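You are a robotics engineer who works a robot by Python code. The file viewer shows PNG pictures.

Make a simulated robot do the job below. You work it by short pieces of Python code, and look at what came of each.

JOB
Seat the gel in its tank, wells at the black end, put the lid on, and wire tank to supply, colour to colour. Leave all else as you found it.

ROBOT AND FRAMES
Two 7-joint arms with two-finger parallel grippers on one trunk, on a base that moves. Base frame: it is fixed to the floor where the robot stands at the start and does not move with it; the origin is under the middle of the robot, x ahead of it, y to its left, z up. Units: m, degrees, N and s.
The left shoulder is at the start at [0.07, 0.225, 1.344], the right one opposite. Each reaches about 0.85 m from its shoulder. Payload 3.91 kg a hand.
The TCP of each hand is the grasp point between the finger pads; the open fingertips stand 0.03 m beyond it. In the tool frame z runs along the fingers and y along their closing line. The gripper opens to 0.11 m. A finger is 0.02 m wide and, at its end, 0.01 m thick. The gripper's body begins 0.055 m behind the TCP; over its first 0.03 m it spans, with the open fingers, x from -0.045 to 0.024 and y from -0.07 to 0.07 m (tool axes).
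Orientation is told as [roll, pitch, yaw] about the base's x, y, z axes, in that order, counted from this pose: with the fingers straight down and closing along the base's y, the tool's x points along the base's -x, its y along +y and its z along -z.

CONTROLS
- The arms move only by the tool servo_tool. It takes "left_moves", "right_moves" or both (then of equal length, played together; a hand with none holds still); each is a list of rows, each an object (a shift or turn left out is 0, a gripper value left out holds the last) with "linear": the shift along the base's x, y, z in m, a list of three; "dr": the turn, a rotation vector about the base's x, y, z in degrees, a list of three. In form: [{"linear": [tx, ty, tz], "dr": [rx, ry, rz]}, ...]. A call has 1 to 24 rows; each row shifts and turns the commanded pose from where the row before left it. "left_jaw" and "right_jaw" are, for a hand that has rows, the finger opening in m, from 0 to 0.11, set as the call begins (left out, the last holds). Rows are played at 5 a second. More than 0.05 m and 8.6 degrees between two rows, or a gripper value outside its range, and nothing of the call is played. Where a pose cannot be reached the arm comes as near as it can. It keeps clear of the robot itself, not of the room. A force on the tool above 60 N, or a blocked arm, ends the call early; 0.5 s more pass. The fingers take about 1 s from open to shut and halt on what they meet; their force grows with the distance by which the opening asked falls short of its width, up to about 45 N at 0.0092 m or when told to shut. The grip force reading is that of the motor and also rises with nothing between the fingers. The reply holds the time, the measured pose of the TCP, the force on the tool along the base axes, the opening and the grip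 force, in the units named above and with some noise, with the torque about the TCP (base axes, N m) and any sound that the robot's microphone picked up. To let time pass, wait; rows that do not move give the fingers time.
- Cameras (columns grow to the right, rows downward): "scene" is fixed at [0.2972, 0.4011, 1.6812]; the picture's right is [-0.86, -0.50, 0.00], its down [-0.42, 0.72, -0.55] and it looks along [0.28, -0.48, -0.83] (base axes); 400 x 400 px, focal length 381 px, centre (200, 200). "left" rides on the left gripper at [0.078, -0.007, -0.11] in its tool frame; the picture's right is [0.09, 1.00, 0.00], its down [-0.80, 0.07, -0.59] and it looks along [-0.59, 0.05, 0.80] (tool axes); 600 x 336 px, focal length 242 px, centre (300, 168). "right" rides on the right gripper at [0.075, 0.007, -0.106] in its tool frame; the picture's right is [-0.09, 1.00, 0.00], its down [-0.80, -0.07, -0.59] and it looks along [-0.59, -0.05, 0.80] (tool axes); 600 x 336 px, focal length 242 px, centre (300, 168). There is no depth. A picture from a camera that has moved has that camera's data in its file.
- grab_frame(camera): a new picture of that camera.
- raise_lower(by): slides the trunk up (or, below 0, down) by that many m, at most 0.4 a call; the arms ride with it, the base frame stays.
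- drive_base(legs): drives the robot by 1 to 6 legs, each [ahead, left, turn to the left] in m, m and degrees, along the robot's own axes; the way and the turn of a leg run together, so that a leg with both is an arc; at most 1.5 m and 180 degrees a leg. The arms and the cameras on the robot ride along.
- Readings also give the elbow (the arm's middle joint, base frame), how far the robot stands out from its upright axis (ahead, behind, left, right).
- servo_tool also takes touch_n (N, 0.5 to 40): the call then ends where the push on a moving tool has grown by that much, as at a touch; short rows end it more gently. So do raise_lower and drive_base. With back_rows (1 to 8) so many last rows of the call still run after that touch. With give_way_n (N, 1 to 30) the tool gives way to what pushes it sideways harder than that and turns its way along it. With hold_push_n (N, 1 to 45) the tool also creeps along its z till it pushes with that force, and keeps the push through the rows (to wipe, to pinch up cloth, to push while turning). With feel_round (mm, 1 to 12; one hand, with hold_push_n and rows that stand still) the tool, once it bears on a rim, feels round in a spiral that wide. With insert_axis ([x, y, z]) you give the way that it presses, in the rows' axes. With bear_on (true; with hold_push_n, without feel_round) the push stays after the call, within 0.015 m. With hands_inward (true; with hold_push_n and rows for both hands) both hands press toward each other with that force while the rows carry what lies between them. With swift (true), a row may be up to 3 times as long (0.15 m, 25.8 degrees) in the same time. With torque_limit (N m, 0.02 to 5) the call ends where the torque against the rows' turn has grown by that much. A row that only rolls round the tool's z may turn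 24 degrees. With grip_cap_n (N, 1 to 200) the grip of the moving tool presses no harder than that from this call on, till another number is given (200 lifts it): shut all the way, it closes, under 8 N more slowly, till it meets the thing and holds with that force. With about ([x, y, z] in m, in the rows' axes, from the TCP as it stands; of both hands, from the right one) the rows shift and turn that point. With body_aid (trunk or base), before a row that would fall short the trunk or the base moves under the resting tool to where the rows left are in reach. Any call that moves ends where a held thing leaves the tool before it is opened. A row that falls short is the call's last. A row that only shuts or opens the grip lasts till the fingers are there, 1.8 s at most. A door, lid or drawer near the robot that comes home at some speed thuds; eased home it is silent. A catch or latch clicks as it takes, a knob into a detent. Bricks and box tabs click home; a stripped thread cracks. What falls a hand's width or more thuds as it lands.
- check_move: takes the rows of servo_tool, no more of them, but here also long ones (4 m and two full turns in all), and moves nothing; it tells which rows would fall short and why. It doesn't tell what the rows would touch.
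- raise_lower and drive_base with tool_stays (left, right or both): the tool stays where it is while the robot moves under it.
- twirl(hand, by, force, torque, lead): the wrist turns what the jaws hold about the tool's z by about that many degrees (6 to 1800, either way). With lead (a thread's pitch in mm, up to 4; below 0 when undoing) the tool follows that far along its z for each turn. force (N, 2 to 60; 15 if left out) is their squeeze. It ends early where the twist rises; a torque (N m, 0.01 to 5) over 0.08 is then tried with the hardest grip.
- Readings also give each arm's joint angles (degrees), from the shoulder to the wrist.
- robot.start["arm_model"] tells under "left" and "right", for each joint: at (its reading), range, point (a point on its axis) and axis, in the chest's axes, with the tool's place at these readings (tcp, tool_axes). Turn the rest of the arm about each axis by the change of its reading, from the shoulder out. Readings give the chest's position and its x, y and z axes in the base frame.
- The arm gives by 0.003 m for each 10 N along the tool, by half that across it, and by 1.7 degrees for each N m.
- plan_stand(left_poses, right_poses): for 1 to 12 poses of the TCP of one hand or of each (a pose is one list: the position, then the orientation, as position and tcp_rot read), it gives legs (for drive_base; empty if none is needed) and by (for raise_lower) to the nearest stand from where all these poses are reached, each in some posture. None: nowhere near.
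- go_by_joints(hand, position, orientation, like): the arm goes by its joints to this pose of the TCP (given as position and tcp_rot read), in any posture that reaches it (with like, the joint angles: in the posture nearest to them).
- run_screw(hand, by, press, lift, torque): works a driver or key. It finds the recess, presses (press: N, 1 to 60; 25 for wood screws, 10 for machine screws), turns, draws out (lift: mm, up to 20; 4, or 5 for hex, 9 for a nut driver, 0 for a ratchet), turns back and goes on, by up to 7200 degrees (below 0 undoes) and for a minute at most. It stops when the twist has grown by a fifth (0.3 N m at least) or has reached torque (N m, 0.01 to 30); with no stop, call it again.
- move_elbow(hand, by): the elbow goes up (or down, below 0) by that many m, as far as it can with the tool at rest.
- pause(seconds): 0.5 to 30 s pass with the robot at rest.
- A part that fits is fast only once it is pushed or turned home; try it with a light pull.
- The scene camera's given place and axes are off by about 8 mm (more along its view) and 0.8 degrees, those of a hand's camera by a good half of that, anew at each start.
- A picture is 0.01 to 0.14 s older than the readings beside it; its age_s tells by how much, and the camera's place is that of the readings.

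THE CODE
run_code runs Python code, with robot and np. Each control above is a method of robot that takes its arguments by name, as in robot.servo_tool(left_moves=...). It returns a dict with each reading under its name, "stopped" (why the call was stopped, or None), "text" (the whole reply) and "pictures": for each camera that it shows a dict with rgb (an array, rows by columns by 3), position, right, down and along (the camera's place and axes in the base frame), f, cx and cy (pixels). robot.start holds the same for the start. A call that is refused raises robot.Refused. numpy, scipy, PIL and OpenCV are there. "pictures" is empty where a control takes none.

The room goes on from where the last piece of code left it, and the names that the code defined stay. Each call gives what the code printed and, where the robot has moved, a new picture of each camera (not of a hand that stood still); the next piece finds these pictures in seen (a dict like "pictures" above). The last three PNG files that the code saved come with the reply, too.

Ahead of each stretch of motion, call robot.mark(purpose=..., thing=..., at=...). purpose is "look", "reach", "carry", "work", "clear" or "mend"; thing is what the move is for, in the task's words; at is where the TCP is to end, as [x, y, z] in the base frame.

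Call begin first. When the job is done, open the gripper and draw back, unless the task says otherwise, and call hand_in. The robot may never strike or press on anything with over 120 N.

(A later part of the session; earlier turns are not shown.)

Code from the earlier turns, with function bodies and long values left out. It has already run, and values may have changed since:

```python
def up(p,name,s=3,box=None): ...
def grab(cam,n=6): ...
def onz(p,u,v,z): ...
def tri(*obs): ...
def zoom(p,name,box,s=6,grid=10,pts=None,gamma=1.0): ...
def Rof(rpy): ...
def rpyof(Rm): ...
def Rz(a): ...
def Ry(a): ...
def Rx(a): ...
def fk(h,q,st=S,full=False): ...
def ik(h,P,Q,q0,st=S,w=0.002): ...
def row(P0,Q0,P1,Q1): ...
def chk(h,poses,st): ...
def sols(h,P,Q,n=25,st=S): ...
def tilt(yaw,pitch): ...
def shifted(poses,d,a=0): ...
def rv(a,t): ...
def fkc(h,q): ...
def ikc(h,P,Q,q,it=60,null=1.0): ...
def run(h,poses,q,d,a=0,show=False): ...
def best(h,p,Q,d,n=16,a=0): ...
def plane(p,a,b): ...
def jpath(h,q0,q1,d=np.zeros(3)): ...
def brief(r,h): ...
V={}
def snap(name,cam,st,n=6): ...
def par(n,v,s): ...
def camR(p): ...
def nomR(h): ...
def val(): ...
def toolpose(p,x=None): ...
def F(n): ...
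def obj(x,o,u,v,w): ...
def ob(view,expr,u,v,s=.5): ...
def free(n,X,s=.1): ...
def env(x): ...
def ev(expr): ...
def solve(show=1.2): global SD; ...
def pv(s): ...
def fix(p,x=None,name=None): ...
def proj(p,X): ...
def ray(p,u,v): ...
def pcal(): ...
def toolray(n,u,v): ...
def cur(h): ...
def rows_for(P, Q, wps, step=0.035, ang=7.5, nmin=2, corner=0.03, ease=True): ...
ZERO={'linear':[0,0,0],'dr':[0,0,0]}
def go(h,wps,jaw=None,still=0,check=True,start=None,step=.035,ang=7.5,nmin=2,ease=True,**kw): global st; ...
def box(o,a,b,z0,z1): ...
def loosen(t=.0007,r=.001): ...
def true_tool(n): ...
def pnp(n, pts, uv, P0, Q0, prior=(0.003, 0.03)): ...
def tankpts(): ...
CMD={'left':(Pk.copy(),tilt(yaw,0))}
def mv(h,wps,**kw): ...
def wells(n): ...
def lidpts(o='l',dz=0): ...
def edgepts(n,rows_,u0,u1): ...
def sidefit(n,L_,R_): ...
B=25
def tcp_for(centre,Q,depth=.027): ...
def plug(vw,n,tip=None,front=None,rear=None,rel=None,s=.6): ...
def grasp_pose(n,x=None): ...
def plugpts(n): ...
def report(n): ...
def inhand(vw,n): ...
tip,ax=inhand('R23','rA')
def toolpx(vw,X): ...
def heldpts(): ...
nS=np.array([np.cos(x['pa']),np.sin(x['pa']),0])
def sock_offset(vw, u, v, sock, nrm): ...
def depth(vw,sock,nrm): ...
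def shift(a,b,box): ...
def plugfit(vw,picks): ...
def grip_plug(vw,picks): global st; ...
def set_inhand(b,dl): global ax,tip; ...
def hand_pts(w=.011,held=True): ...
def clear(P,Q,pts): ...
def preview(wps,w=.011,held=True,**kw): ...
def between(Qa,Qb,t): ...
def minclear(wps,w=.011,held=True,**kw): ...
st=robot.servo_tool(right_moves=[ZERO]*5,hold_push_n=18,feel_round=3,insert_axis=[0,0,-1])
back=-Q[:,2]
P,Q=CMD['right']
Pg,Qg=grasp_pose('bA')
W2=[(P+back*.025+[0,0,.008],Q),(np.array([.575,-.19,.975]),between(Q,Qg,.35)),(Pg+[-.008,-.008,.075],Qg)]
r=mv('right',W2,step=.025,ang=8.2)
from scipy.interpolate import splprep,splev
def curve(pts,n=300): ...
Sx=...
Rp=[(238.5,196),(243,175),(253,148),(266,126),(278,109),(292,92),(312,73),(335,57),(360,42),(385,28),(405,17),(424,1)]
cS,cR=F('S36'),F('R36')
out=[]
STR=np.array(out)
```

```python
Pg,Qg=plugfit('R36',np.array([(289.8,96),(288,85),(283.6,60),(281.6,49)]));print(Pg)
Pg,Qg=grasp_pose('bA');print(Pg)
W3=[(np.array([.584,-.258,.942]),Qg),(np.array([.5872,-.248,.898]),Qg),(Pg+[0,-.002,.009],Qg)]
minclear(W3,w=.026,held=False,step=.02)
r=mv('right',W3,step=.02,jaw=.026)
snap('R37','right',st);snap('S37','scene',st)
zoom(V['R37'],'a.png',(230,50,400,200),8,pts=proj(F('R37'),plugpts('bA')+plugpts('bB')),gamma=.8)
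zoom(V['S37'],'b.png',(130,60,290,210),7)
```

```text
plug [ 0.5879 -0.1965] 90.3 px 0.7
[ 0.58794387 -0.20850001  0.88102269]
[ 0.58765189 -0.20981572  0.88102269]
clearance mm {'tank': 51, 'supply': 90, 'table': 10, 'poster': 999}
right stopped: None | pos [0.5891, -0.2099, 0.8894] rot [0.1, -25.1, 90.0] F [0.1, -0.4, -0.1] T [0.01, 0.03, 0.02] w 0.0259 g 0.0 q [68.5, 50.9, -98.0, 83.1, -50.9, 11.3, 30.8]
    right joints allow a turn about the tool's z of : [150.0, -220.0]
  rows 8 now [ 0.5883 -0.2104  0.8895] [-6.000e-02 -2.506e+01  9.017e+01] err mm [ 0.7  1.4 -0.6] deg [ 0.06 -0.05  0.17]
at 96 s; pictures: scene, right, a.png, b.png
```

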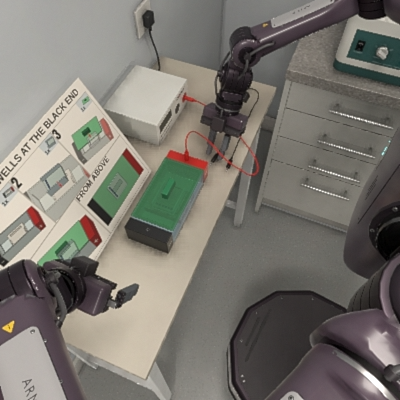

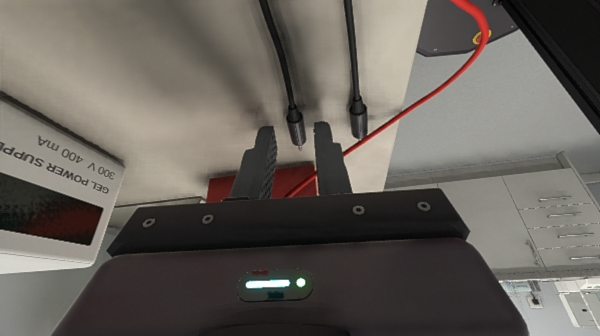

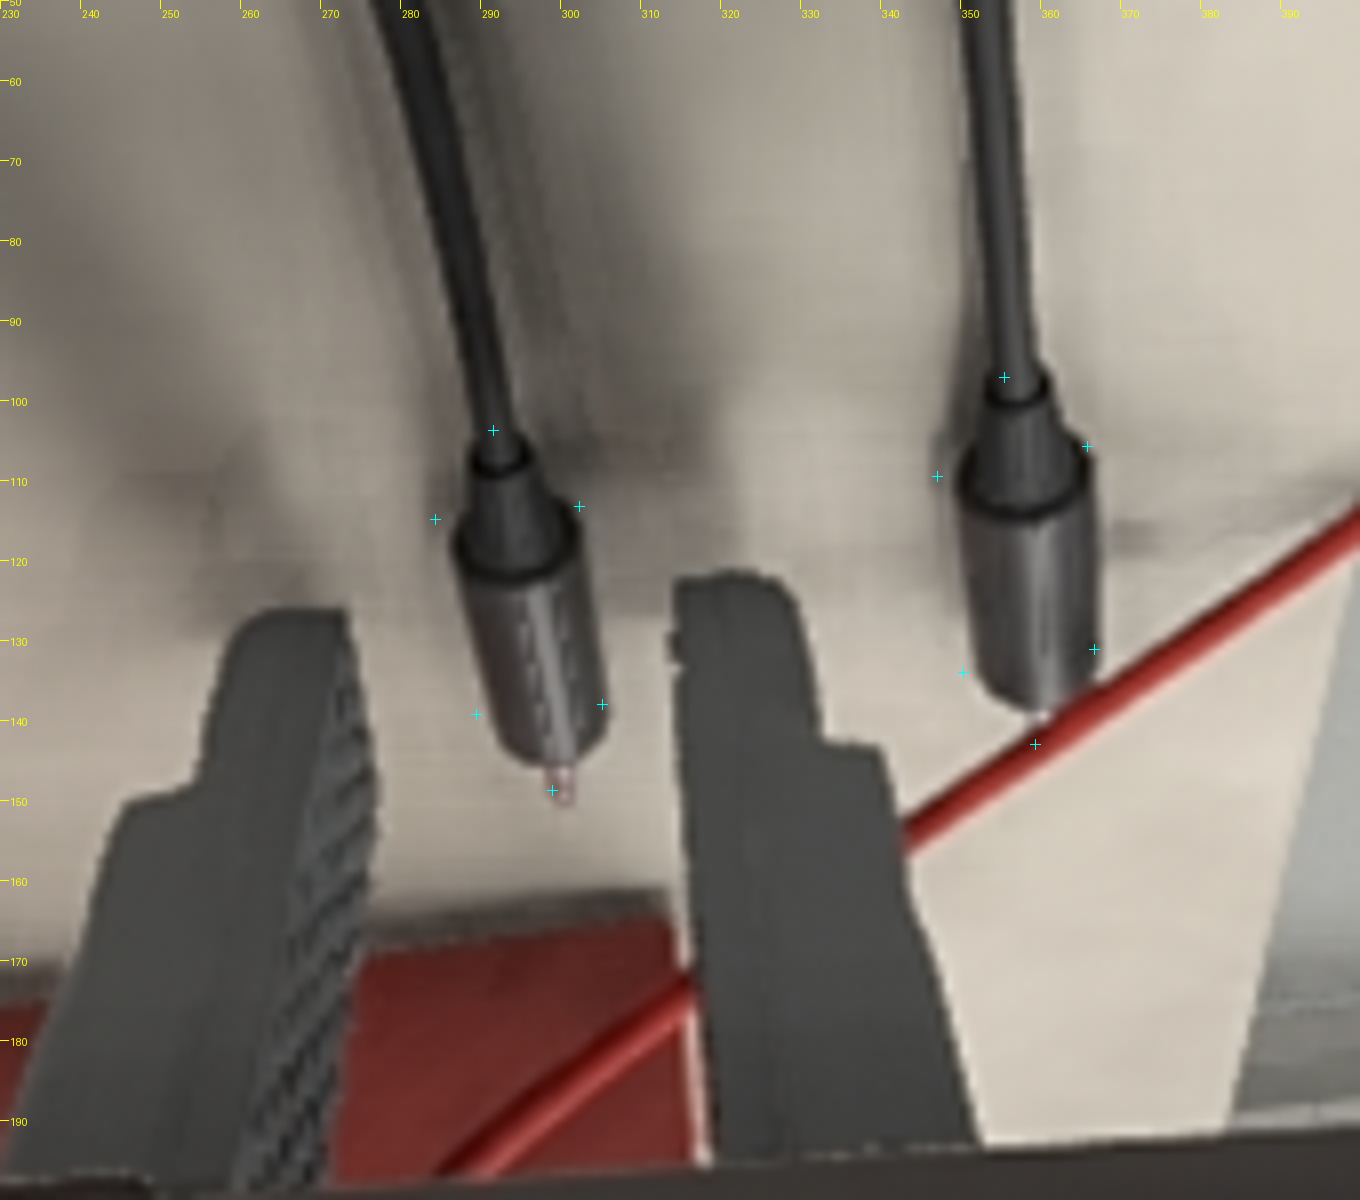

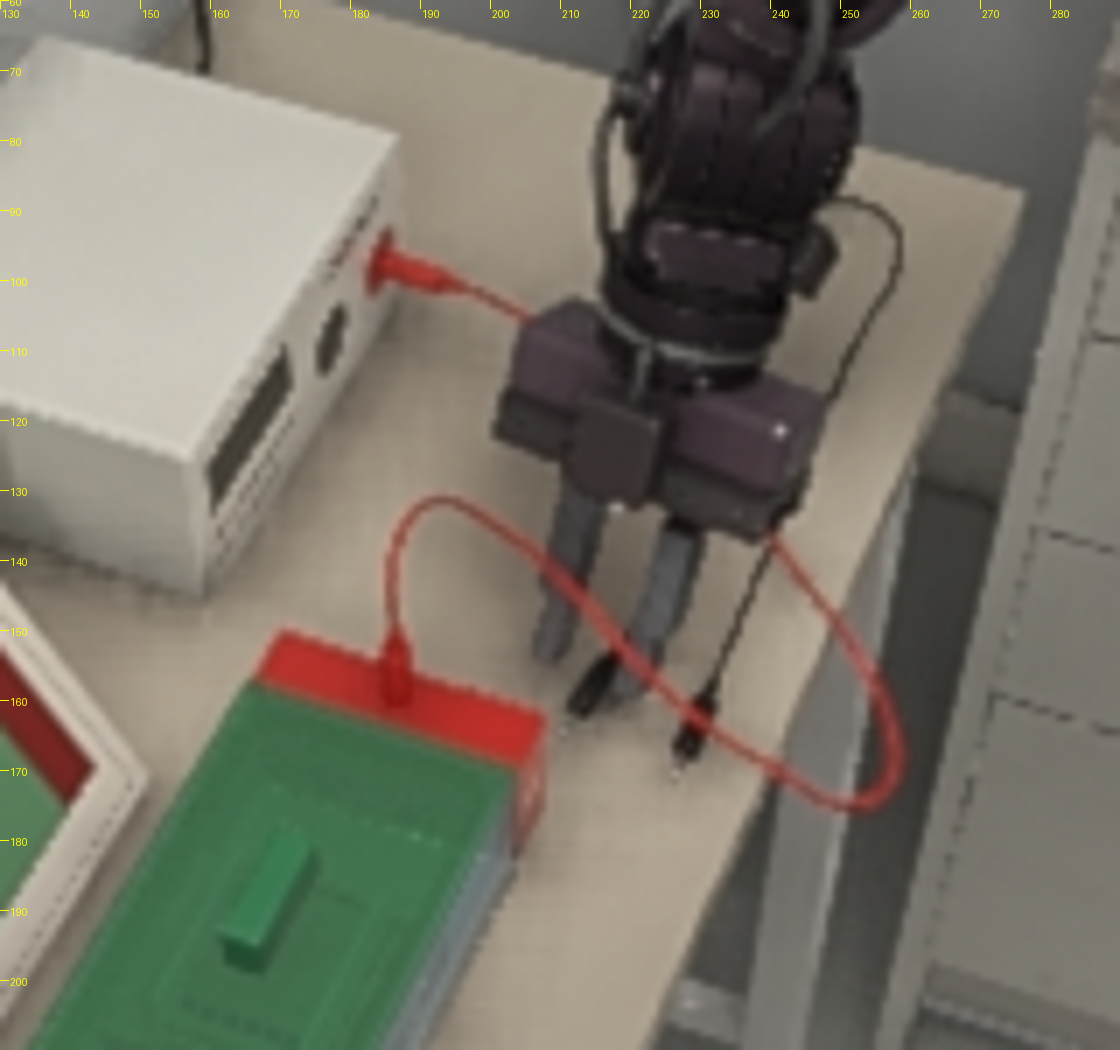

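```python
def grip_plug(vw,picks,back=0.0,n=4):
    global st
    Pg,Qg=plugfit(vw,np.array(picks));Pg=Pg+back*np.r_[Qg[:2,0]/np.linalg.norm(Qg[:2,0]),0]
    dl=Pg-toolpose(V[vw])[0];P,Q=CMD['right'];T_=P+dl;T_[2]=.8775;print('shift',(dl*1000).round(1))
    mv('right',[(np.r_[T_[:2],(P[2]+.882)/2],Qg),(T_,Qg)],nmin=n,ease=False,touch_n=2.5)
    assert st['right_position'][2]<.8845,'stopped high'
    st=robot.servo_tool(right_moves=[ZERO],right_jaw=0.0);brief(st,'right')
grip_plug('R37',[(300.3,150),(298.7,140),(294.5,116.5),(292.6,106)])
snap('R38','right',st)
zoom(V['R38'],'a.png',(250,100,350,200),12,grid=5,pts=toolpx('R38',heldpts()),gamma=.55)
```

```text
plug [ 0.5871 -0.1957] 90.6 px 0.3
shift [-1.1  2.7 -8.4]
right stopped: stopped in row 4 (right hand): the force on the tool changed by as much as was asked; the commanded pose now lies on the row's line, as far along as the tool got | pos [0.5872, -0.21, 0.882] rot [0.2, -25.0, 90.5] F [-0.3, -0.1, 0.8] T [0.0, -0.01, 0.01] w 0.0259 g 0.0 q [68.1, 50.2, -98.5, 82.3, -50.2, 11.4, 30.2]
    right joints allow a turn about the tool's z of : [160.0, -220.0]
    stopped in row 4 (right hand) : the force on the tool changed by as much as was asked; the commanded pose now lies on the row's line, as far along as the tool got
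  rows 4 now [ 0.5884 -0.2094  0.8809] [  0.1  -25.04  90.63] err mm [ 1.9 -0.2  3.4] deg [0.04 0.1  0.09]
right stopped: None | pos [0.5872, -0.2101, 0.8823] rot [0.3, -25.0, 90.5] F [-1.0, -0.1, -0.1] T [-0.01, -0.06, 0.04] w 0.01 g 44.9 q [68.1, 50.1, -98.5, 82.2, -50.3, 11.5, 30.2]
    left_mean force : [-0.12, 0.01, -0.14]
    right_mean force : [0.38, -0.14, 0.14]
    right joints allow a turn about the tool's z of : [160.0, -220.0]
at 98 s; pictures: scene, right, a.png
```

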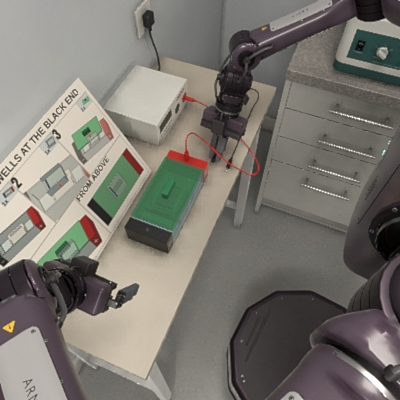

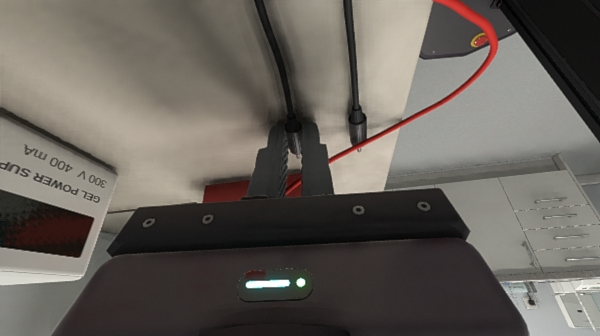

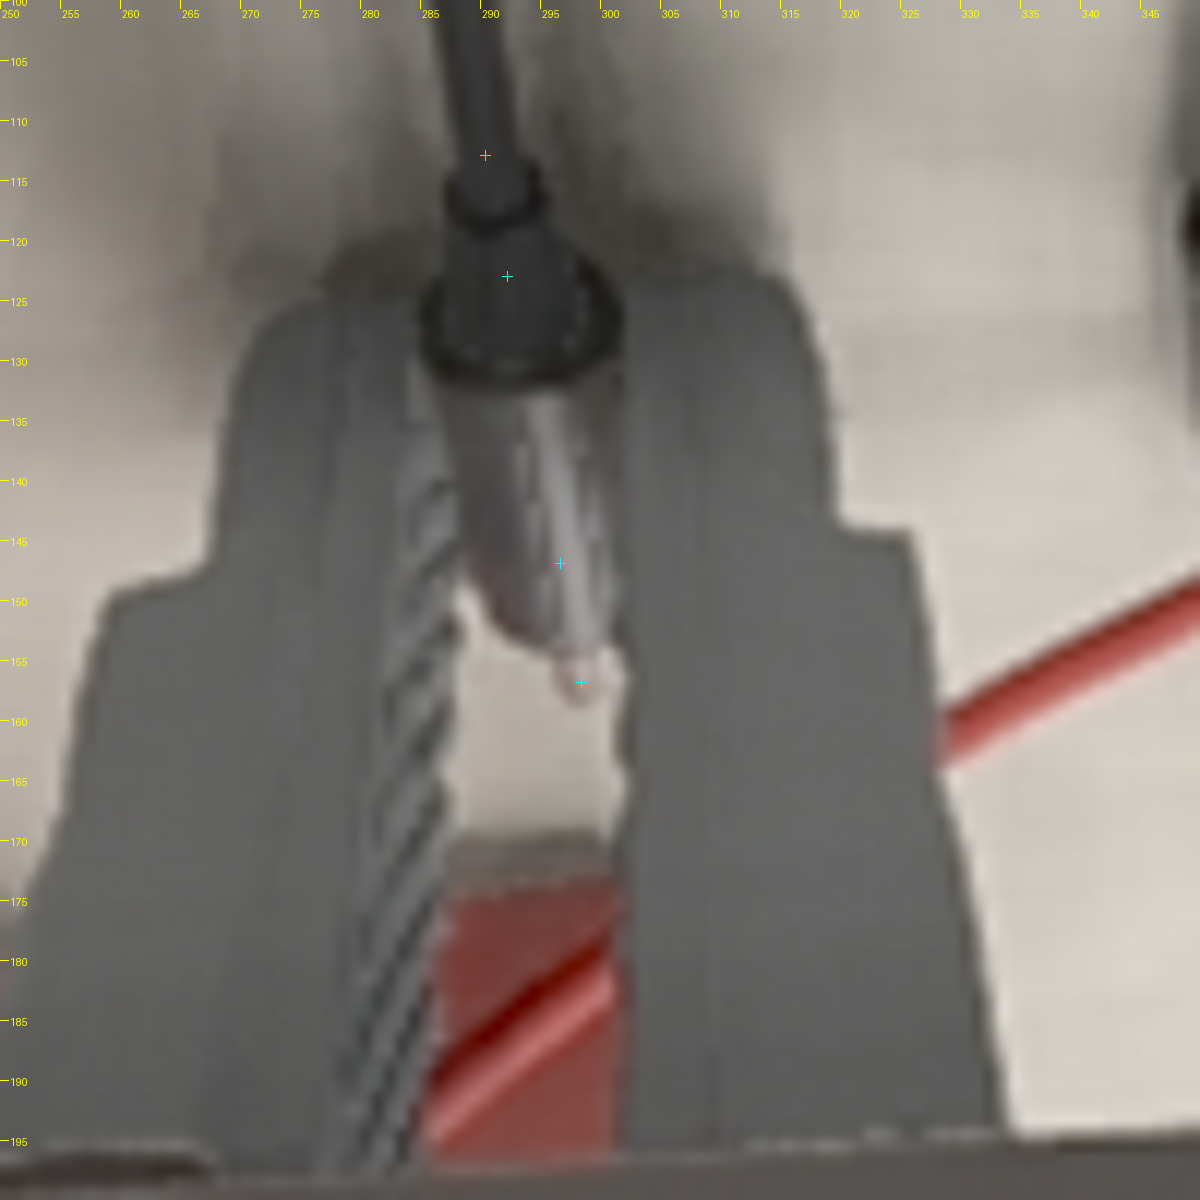

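```python
set_inhand(25.0,.0004)
sock=ev('O("p",0,ub,uh)');x=val();Qs=tilt(np.degrees(x['pa']),-25.0);Ps=sock-Qs@tip
P,Q=CMD['right']
W4=[(P+[0,-.012,.012],Q),(P+[.01,-.045,.026],between(Q,Qs,.12)),(np.array([.655,-.282,.915]),between(Q,Qs,.65)),(Ps-.022*nS,Qs),(Ps-.005*nS,Qs)]
m=minclear(W4,step=.018,ang=7.5)
robot.mark(purpose='carry',thing='black lead, supply plug',at=Ps.tolist())
r=mv('right',W4,step=.018,ang=7.5)
snap('R39','right',st);snap('S39','scene',st)
zoom(V['R39'],'a.png',(250,100,350,200),12,grid=5,pts=np.r_[toolpx('R39',heldpts()),[proj(F('R39'),sock)]],gamma=.6)
zoom(V['S39'],'b.png',(130,60,290,210),7)
```

```text
clearance mm {'tank': 37, 'supply': 5, 'table': 7, 'poster': 999}
right stopped: None | pos [0.7122, -0.2834, 0.9148] rot [0.0, -25.2, 7.4] F [0.1, 0.2, 0.0] T [-0.02, 0.0, 0.02] w 0.01 g 45.7 q [61.5, 48.6, -81.6, 76.6, -46.4, -20.6, 98.9]
    right joints allow a turn about the tool's z of : [210.0, -300.0]
  rows 15 now [ 0.7118 -0.2833  0.9143] [ -0.12 -24.94   7.55] err mm [-1.2  0.9  0.3] deg [-0.12  0.04  0.16]
at 101 s; pictures: scene, right, a.png, b.png
```

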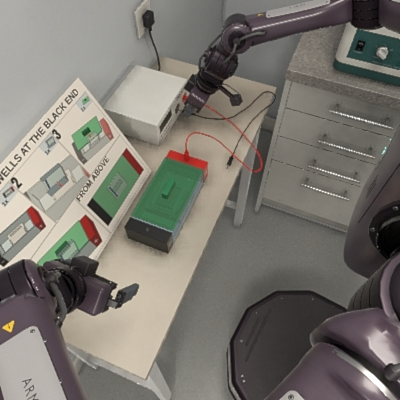

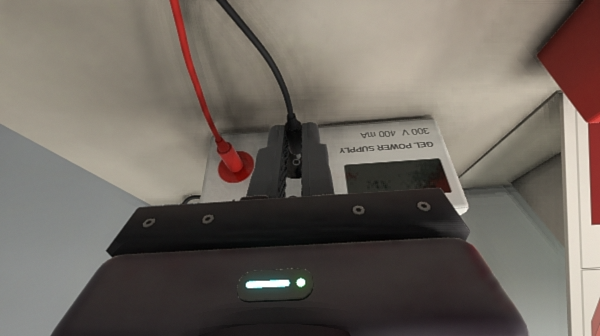

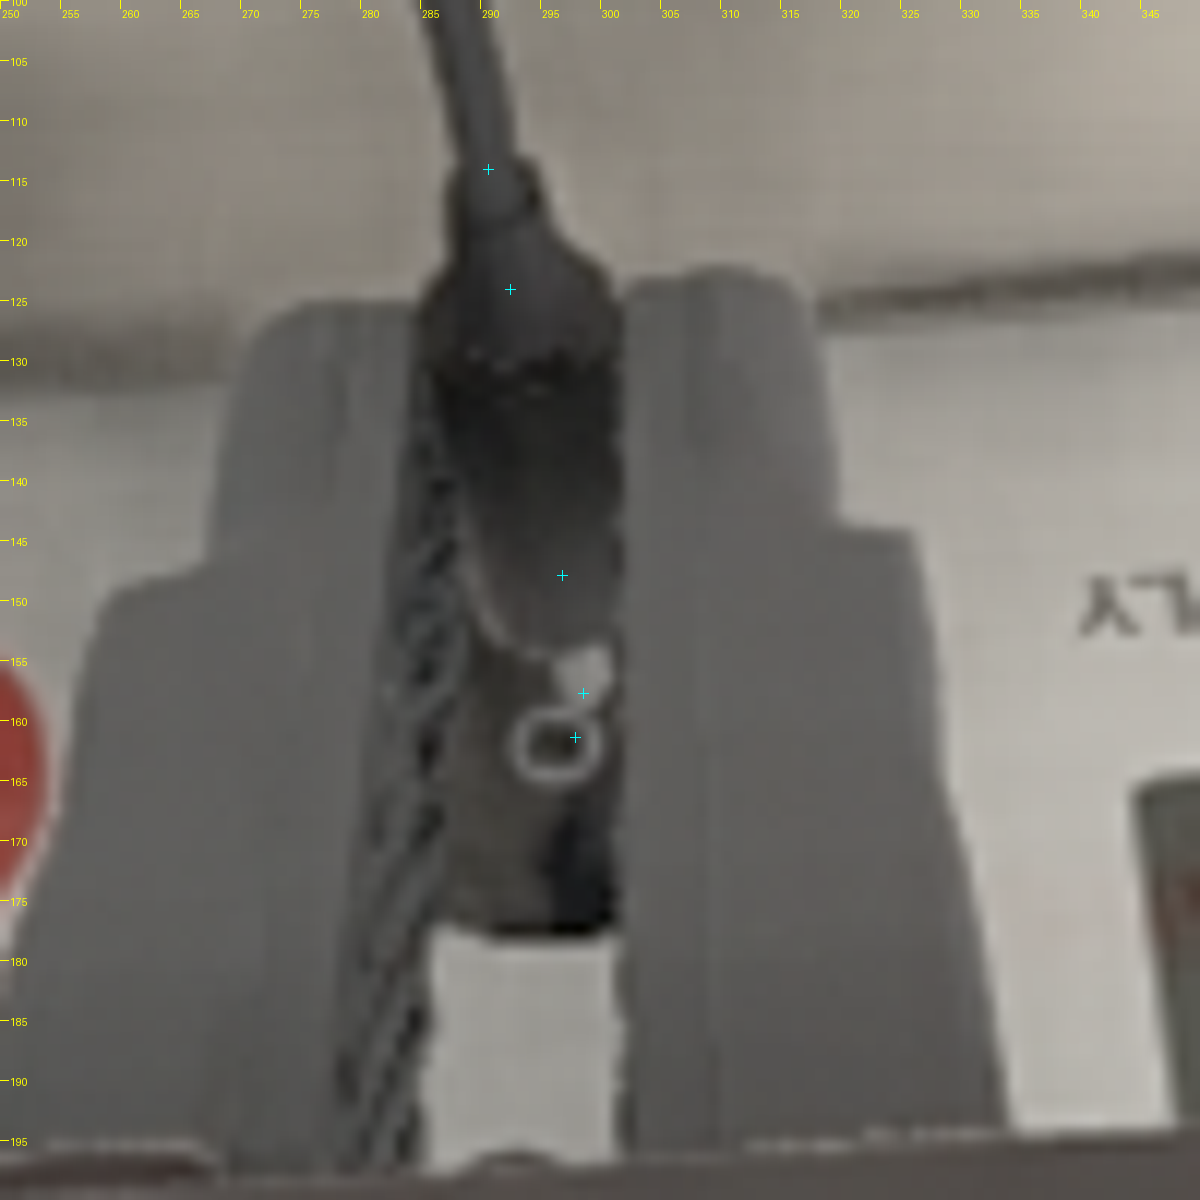

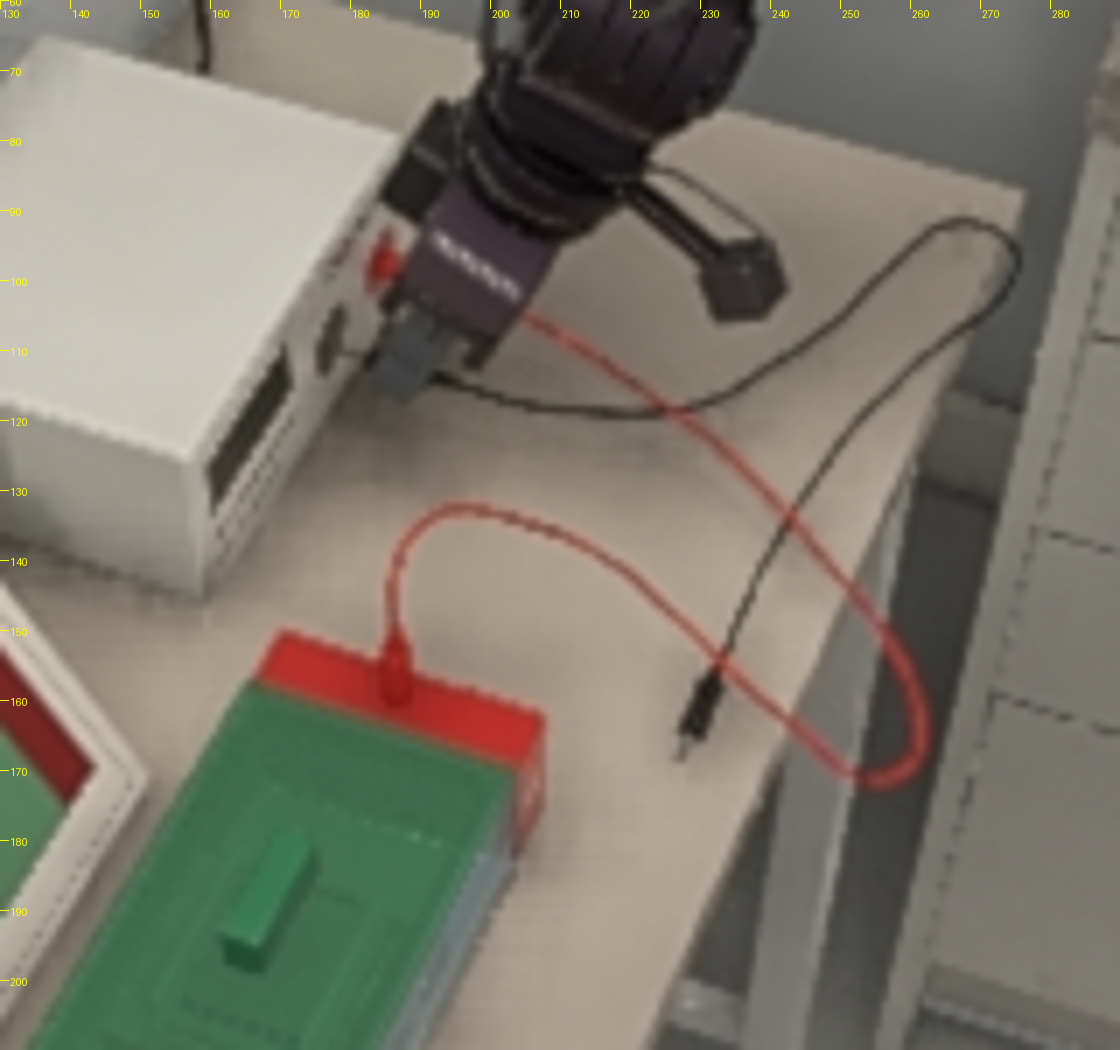

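```python
al,lat=sock_offset('R39',296.3,162.1,sock,nS)
P,Q=CMD['right']
robot.mark(purpose='work',thing='black lead, supply plug',at=(P+nS*.02).tolist())
def push_rows(lat,nrm,gap,total):
    f=[(.65,.15*gap),(1,.35*gap),(1,.7*gap)];pos=[a*lat+b*nrm for a,b in f]
    t=.7*gap
    while t<total-1e-6: t=min(total,t+.003);pos.append(lat+t*nrm)
    pos=np.array([np.zeros(3)]+pos);return [{'linear':d_.tolist(),'dr':[0,0,0]} for d_ in np.diff(pos,axis=0)],pos[-1]
rows,tot=push_rows(lat,nS,al,al+.016)
st=robot.servo_tool(right_moves=rows,touch_n=8);brief(st,'right')
CMD['right']=cur('right') if st['stopped'] else (P+tot,Q)
snap('R40','right',st);depth('R40',sock,nS)
zoom(V['R40'],'a.png',(210,100,350,200),10,grid=5,pts=np.r_[toolpx('R40',heldpts()),[proj(F('R40'),sock)]],gamma=.6)
```

```text
gap 6.1 lateral mm [ 0.3 -2.5  0.2] axis [ 0.991  0.131 -0.001]
right stopped: stopped in row 7 (right hand): the force on the tool changed by as much as was asked; the commanded pose now lies on the row's line, as far along as the tool got | pos [0.7197, -0.2839, 0.9159] rot [0.0, -25.3, 7.5] F [0.5, 0.5, 0.3] T [0.0, -0.06, -0.01] w 0.01 g 44.7 q [63.0, 47.7, -83.1, 74.8, -46.2, -19.3, 98.9]
    right joints allow a turn about the tool's z of : [210.0, -300.0]
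    stopped in row 7 (right hand) : the force on the tool changed by as much as was asked; the commanded pose now lies on the row's line, as far along as the tool got
tip depth mm 2.3 1.8 lat [ 0.1 -1.  -0. ] [ 0.1 -0.5  2.1]
at 103 s; pictures: scene, right, a.png
```

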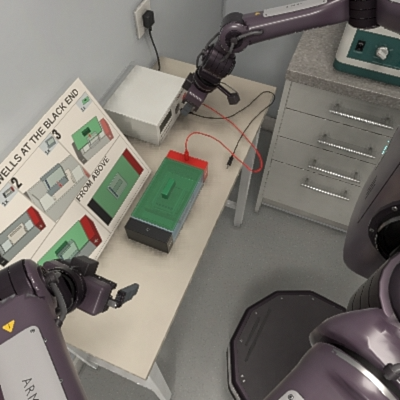

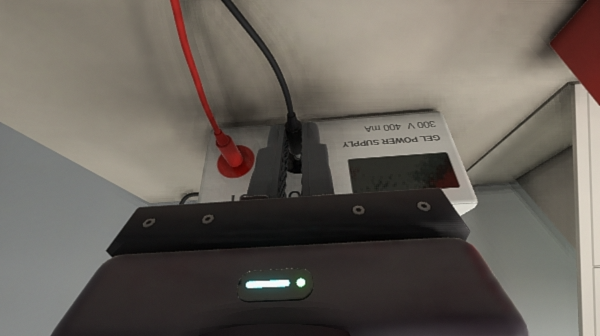

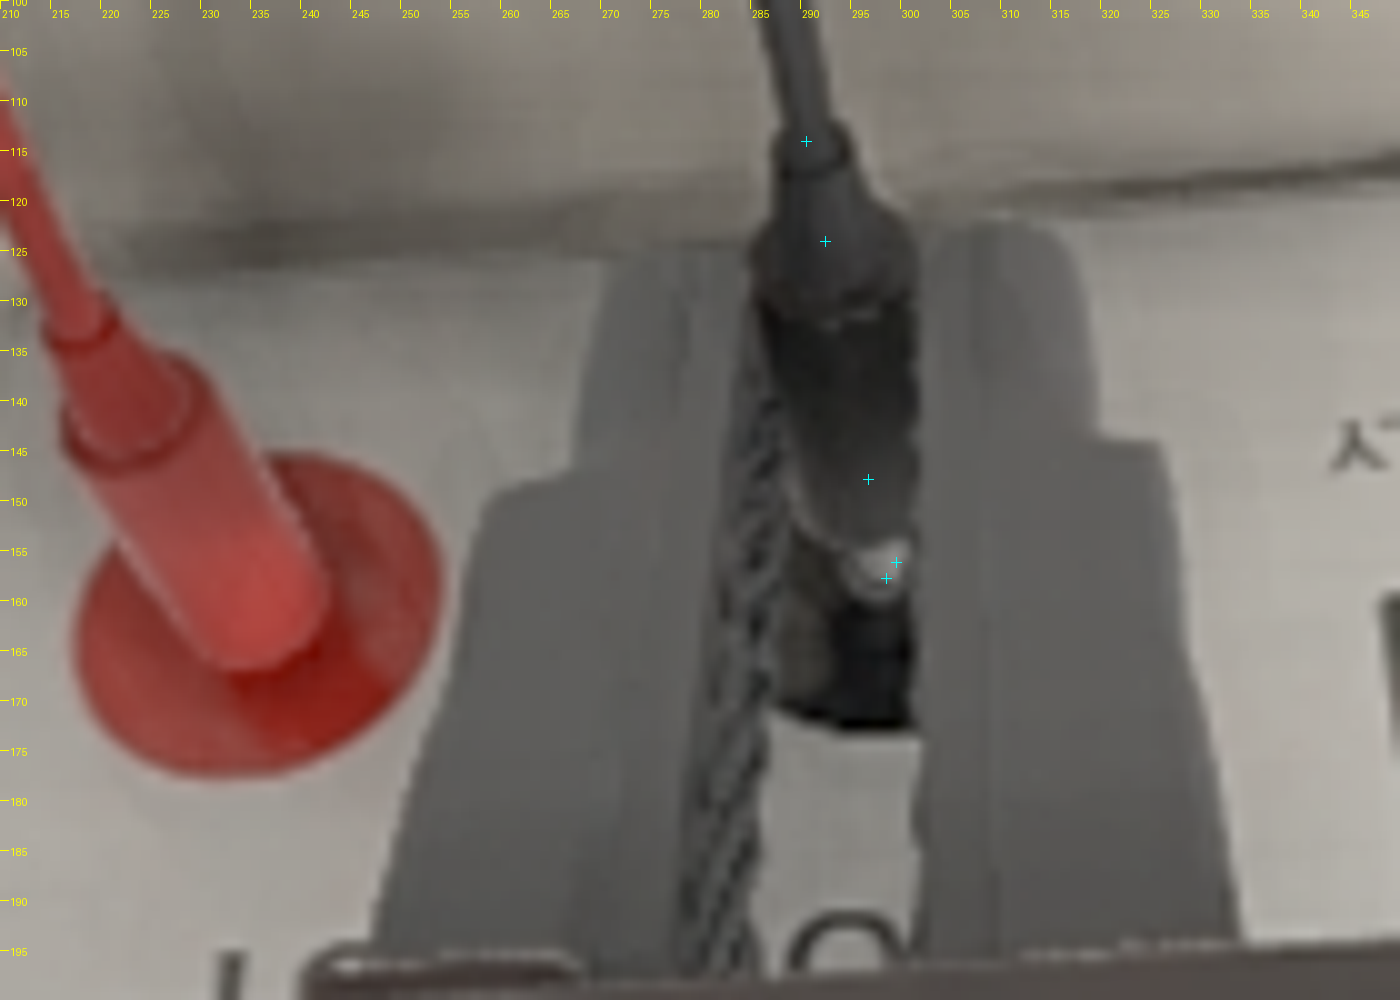

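```python
P,Q=CMD['right'];l2=np.array([.00005,-.0004,0])
mv('right',[(P+l2+nS*.002,Q),(P+l2+nS*.0185,Q)],nmin=10,ease=False,touch_n=17)
snap('R41','right',st);depth('R41',sock,nS)
zoom(V['R41'],'a.png',(210,100,350,200),10,grid=5,pts=np.r_[toolpx('R41',heldpts()),[proj(F('R41'),sock)]],gamma=.6)
```

```text
right stopped: None | pos [0.7313, -0.2831, 0.9141] rot [0.0, -24.2, 7.7] F [-12.1, 0.3, 3.9] T [0.01, 0.24, 0.04] w 0.01 g 44.8 q [64.0, 44.4, -82.8, 69.4, -47.9, -17.7, 97.5]
    right joints allow a turn about the tool's z of : [220.0, -300.0]
    heard : snap
  rows 10 now [ 0.7306 -0.2834  0.9153] [ -0.1  -24.15   7.81] err mm [-8.3 -1.   1.3] deg [-0.09  0.9   0.17]
tip depth mm 12.1 12.9 lat [ 0.2 -1.3  0.7] [ 0.1 -1.  -0.5]
at 105 s; pictures: scene, right, a.png
```

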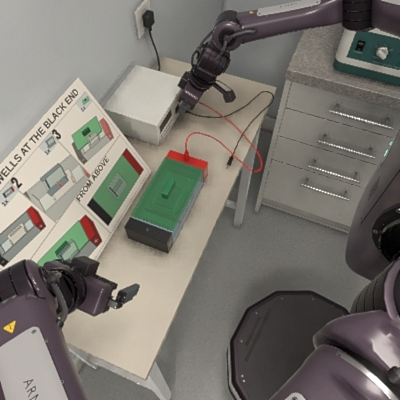

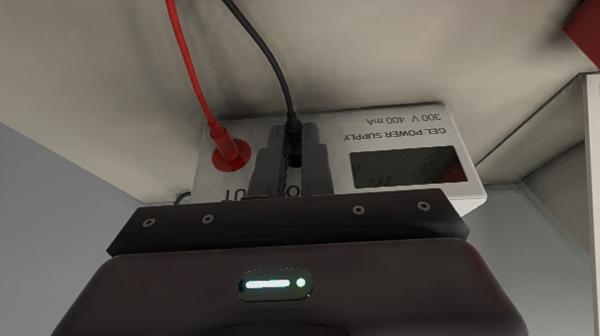

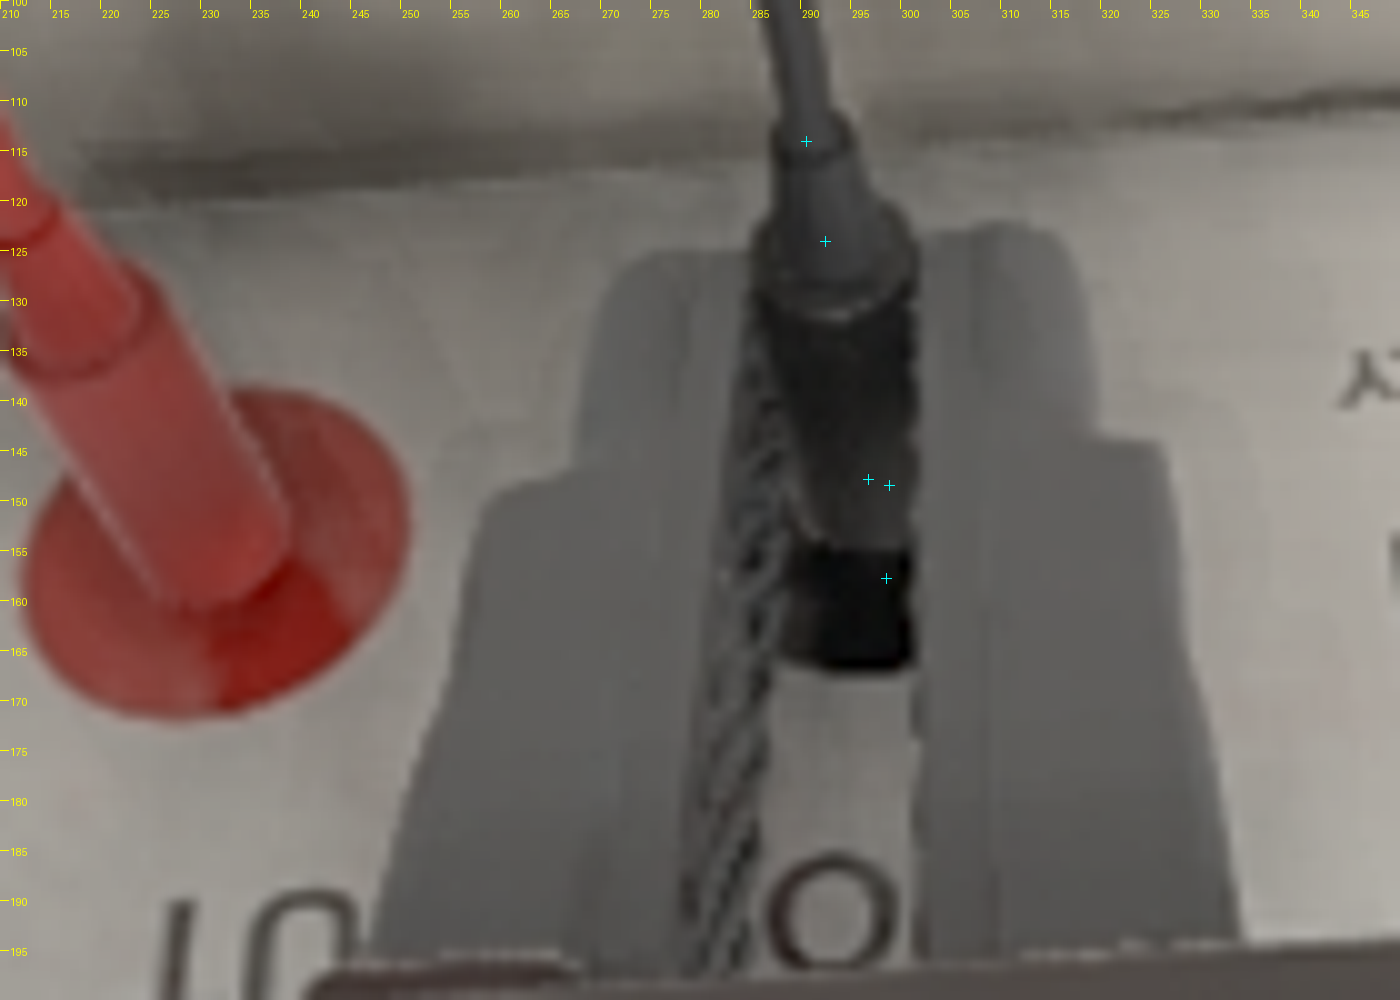

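```python
P,Q=CMD['right']
lin=lambda v:{'linear':np.asarray(v,float).tolist(),'dr':[0,0,0]}
rows=[lin(nS*.0015)]*2+[ZERO]+[lin(-nS*.0034)]*4+[ZERO]*3
st=robot.servo_tool(right_moves=rows);brief(st,'right');CMD['right']=(P+nS*(.003-.0136),Q)
snap('R42','right',st);depth('R42',sock,nS);print('view shift px',shift('R41','R42',(340,115,460,185)))
zoom(V['R42'],'a.png',(210,100,350,200),10,grid=5,gamma=.6)
```

```text
right stopped: None | pos [0.7304, -0.2833, 0.9148] rot [0.1, -25.5, 7.3] F [6.2, 2.9, -0.8] T [0.05, -0.1, 0.04] w 0.0101 g 45.0 q [62.9, 46.5, -82.4, 72.7, -46.0, -19.0, 98.0]
    left_mean force : [-0.04, -0.18, -0.11]
    right_mean force : [6.1, 1.81, -1.41]
    right joints allow a turn about the tool's z of : [220.0, -300.0]
tip depth mm 12.5 12.6 lat [ 0.1 -1.   1.5] [ 0.2 -1.3  1.1]
view shift px (array([-0.09, -1.13], dtype=float32), 0.996)
at 108 s; pictures: scene, a.png
```

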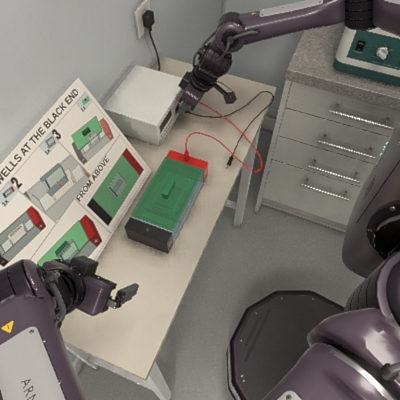

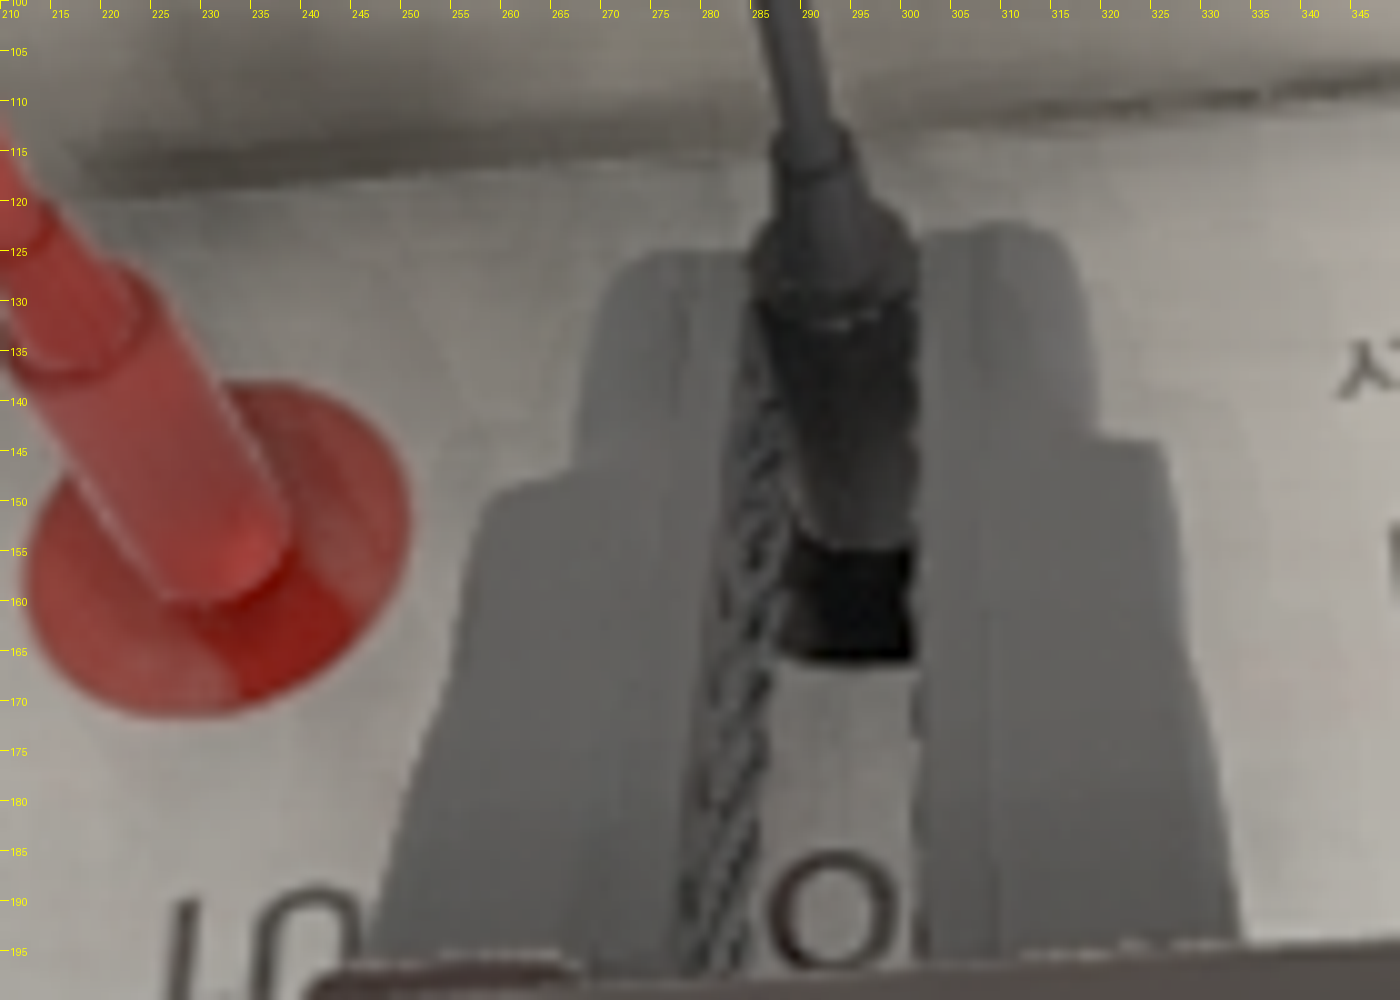

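```python
P,Q=CMD['right']
robot.mark(purpose='clear',thing='black lead, supply plug',at=(P+[0,0,.03]).tolist())
mv('right',[(P+nS*.0025,Q)],nmin=1,ease=False,still=3,jaw=.024)
assert st['right_width']>.018
snap('S43','scene',st);print('tip',onz(F('S43'),227,168.7,.854).round(3),onz(F('S20'),226.5,171,.854).round(3))
P,Q=CMD['right'];Qg=tilt(98,-B);Pp=np.array([.5435,-.203,.906])
W5=[(P+[-.012,-.002,.032],Q),(np.array([.65,-.268,.972]),tilt(45,-B)),(np.array([.56,-.212,.958]),tilt(90,-B)),(Pp,Qg)]
minclear(W5,w=.024,held=False,step=.028,ang=7.5)
robot.mark(purpose='reach',thing='black lead, tank plug',at=[.545,-.22,.881])
r=mv('right',W5,step=.028,ang=7.5)
snap('R44','right',st);snap('S44','scene',st)
zoom(V['R44'],'a.png',(230,40,400,190),8,pts=proj(F('R44'),plugpts('bB')),gamma=.8)
zoom(V['S44'],'b.png',(130,60,290,210),7)
```

```text
right stopped: None | pos [0.7282, -0.2839, 0.9141] rot [0.0, -25.0, 7.4] F [-0.1, 0.4, -0.3] T [0.01, -0.01, -0.02] w 0.0237 g 0.0 q [63.1, 45.9, -82.4, 71.9, -46.6, -18.9, 97.9]
    left_mean force : [0.22, 0.17, 0.08]
    right_mean force : [0.89, 0.26, 0.01]
    right joints allow a turn about the tool's z of : [220.0, -300.0]
  rows 4 now [ 0.7287 -0.283   0.9142] [ -0.31 -24.97   7.49] err mm [-2.1  0.4  0.2] deg [-0.16  0.07 -0.23]
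tip [ 0.542 -0.181  0.854] [ 0.54  -0.174  0.854]
clearance mm {'tank': 40, 'supply': 10, 'table': 26, 'poster': 999}
right stopped: None | pos [0.5425, -0.2042, 0.9069] rot [0.2, -25.1, 97.5] F [-0.5, -0.3, -0.3] T [0.02, -0.03, 0.0] w 0.0237 g 0.1 q [66.1, 56.3, -93.7, 93.6, -55.6, 8.0, 26.4]
    right joints allow a turn about the tool's z of : [150.0, -210.0]
  rows 16 now [ 0.5417 -0.2027  0.9057] [  0.14 -25.    97.7 ] err mm [-1.8  0.3 -0.3] deg [-0.02  0.13 -0.24]
at 112 s; pictures: scene, right, a.png, b.png
```

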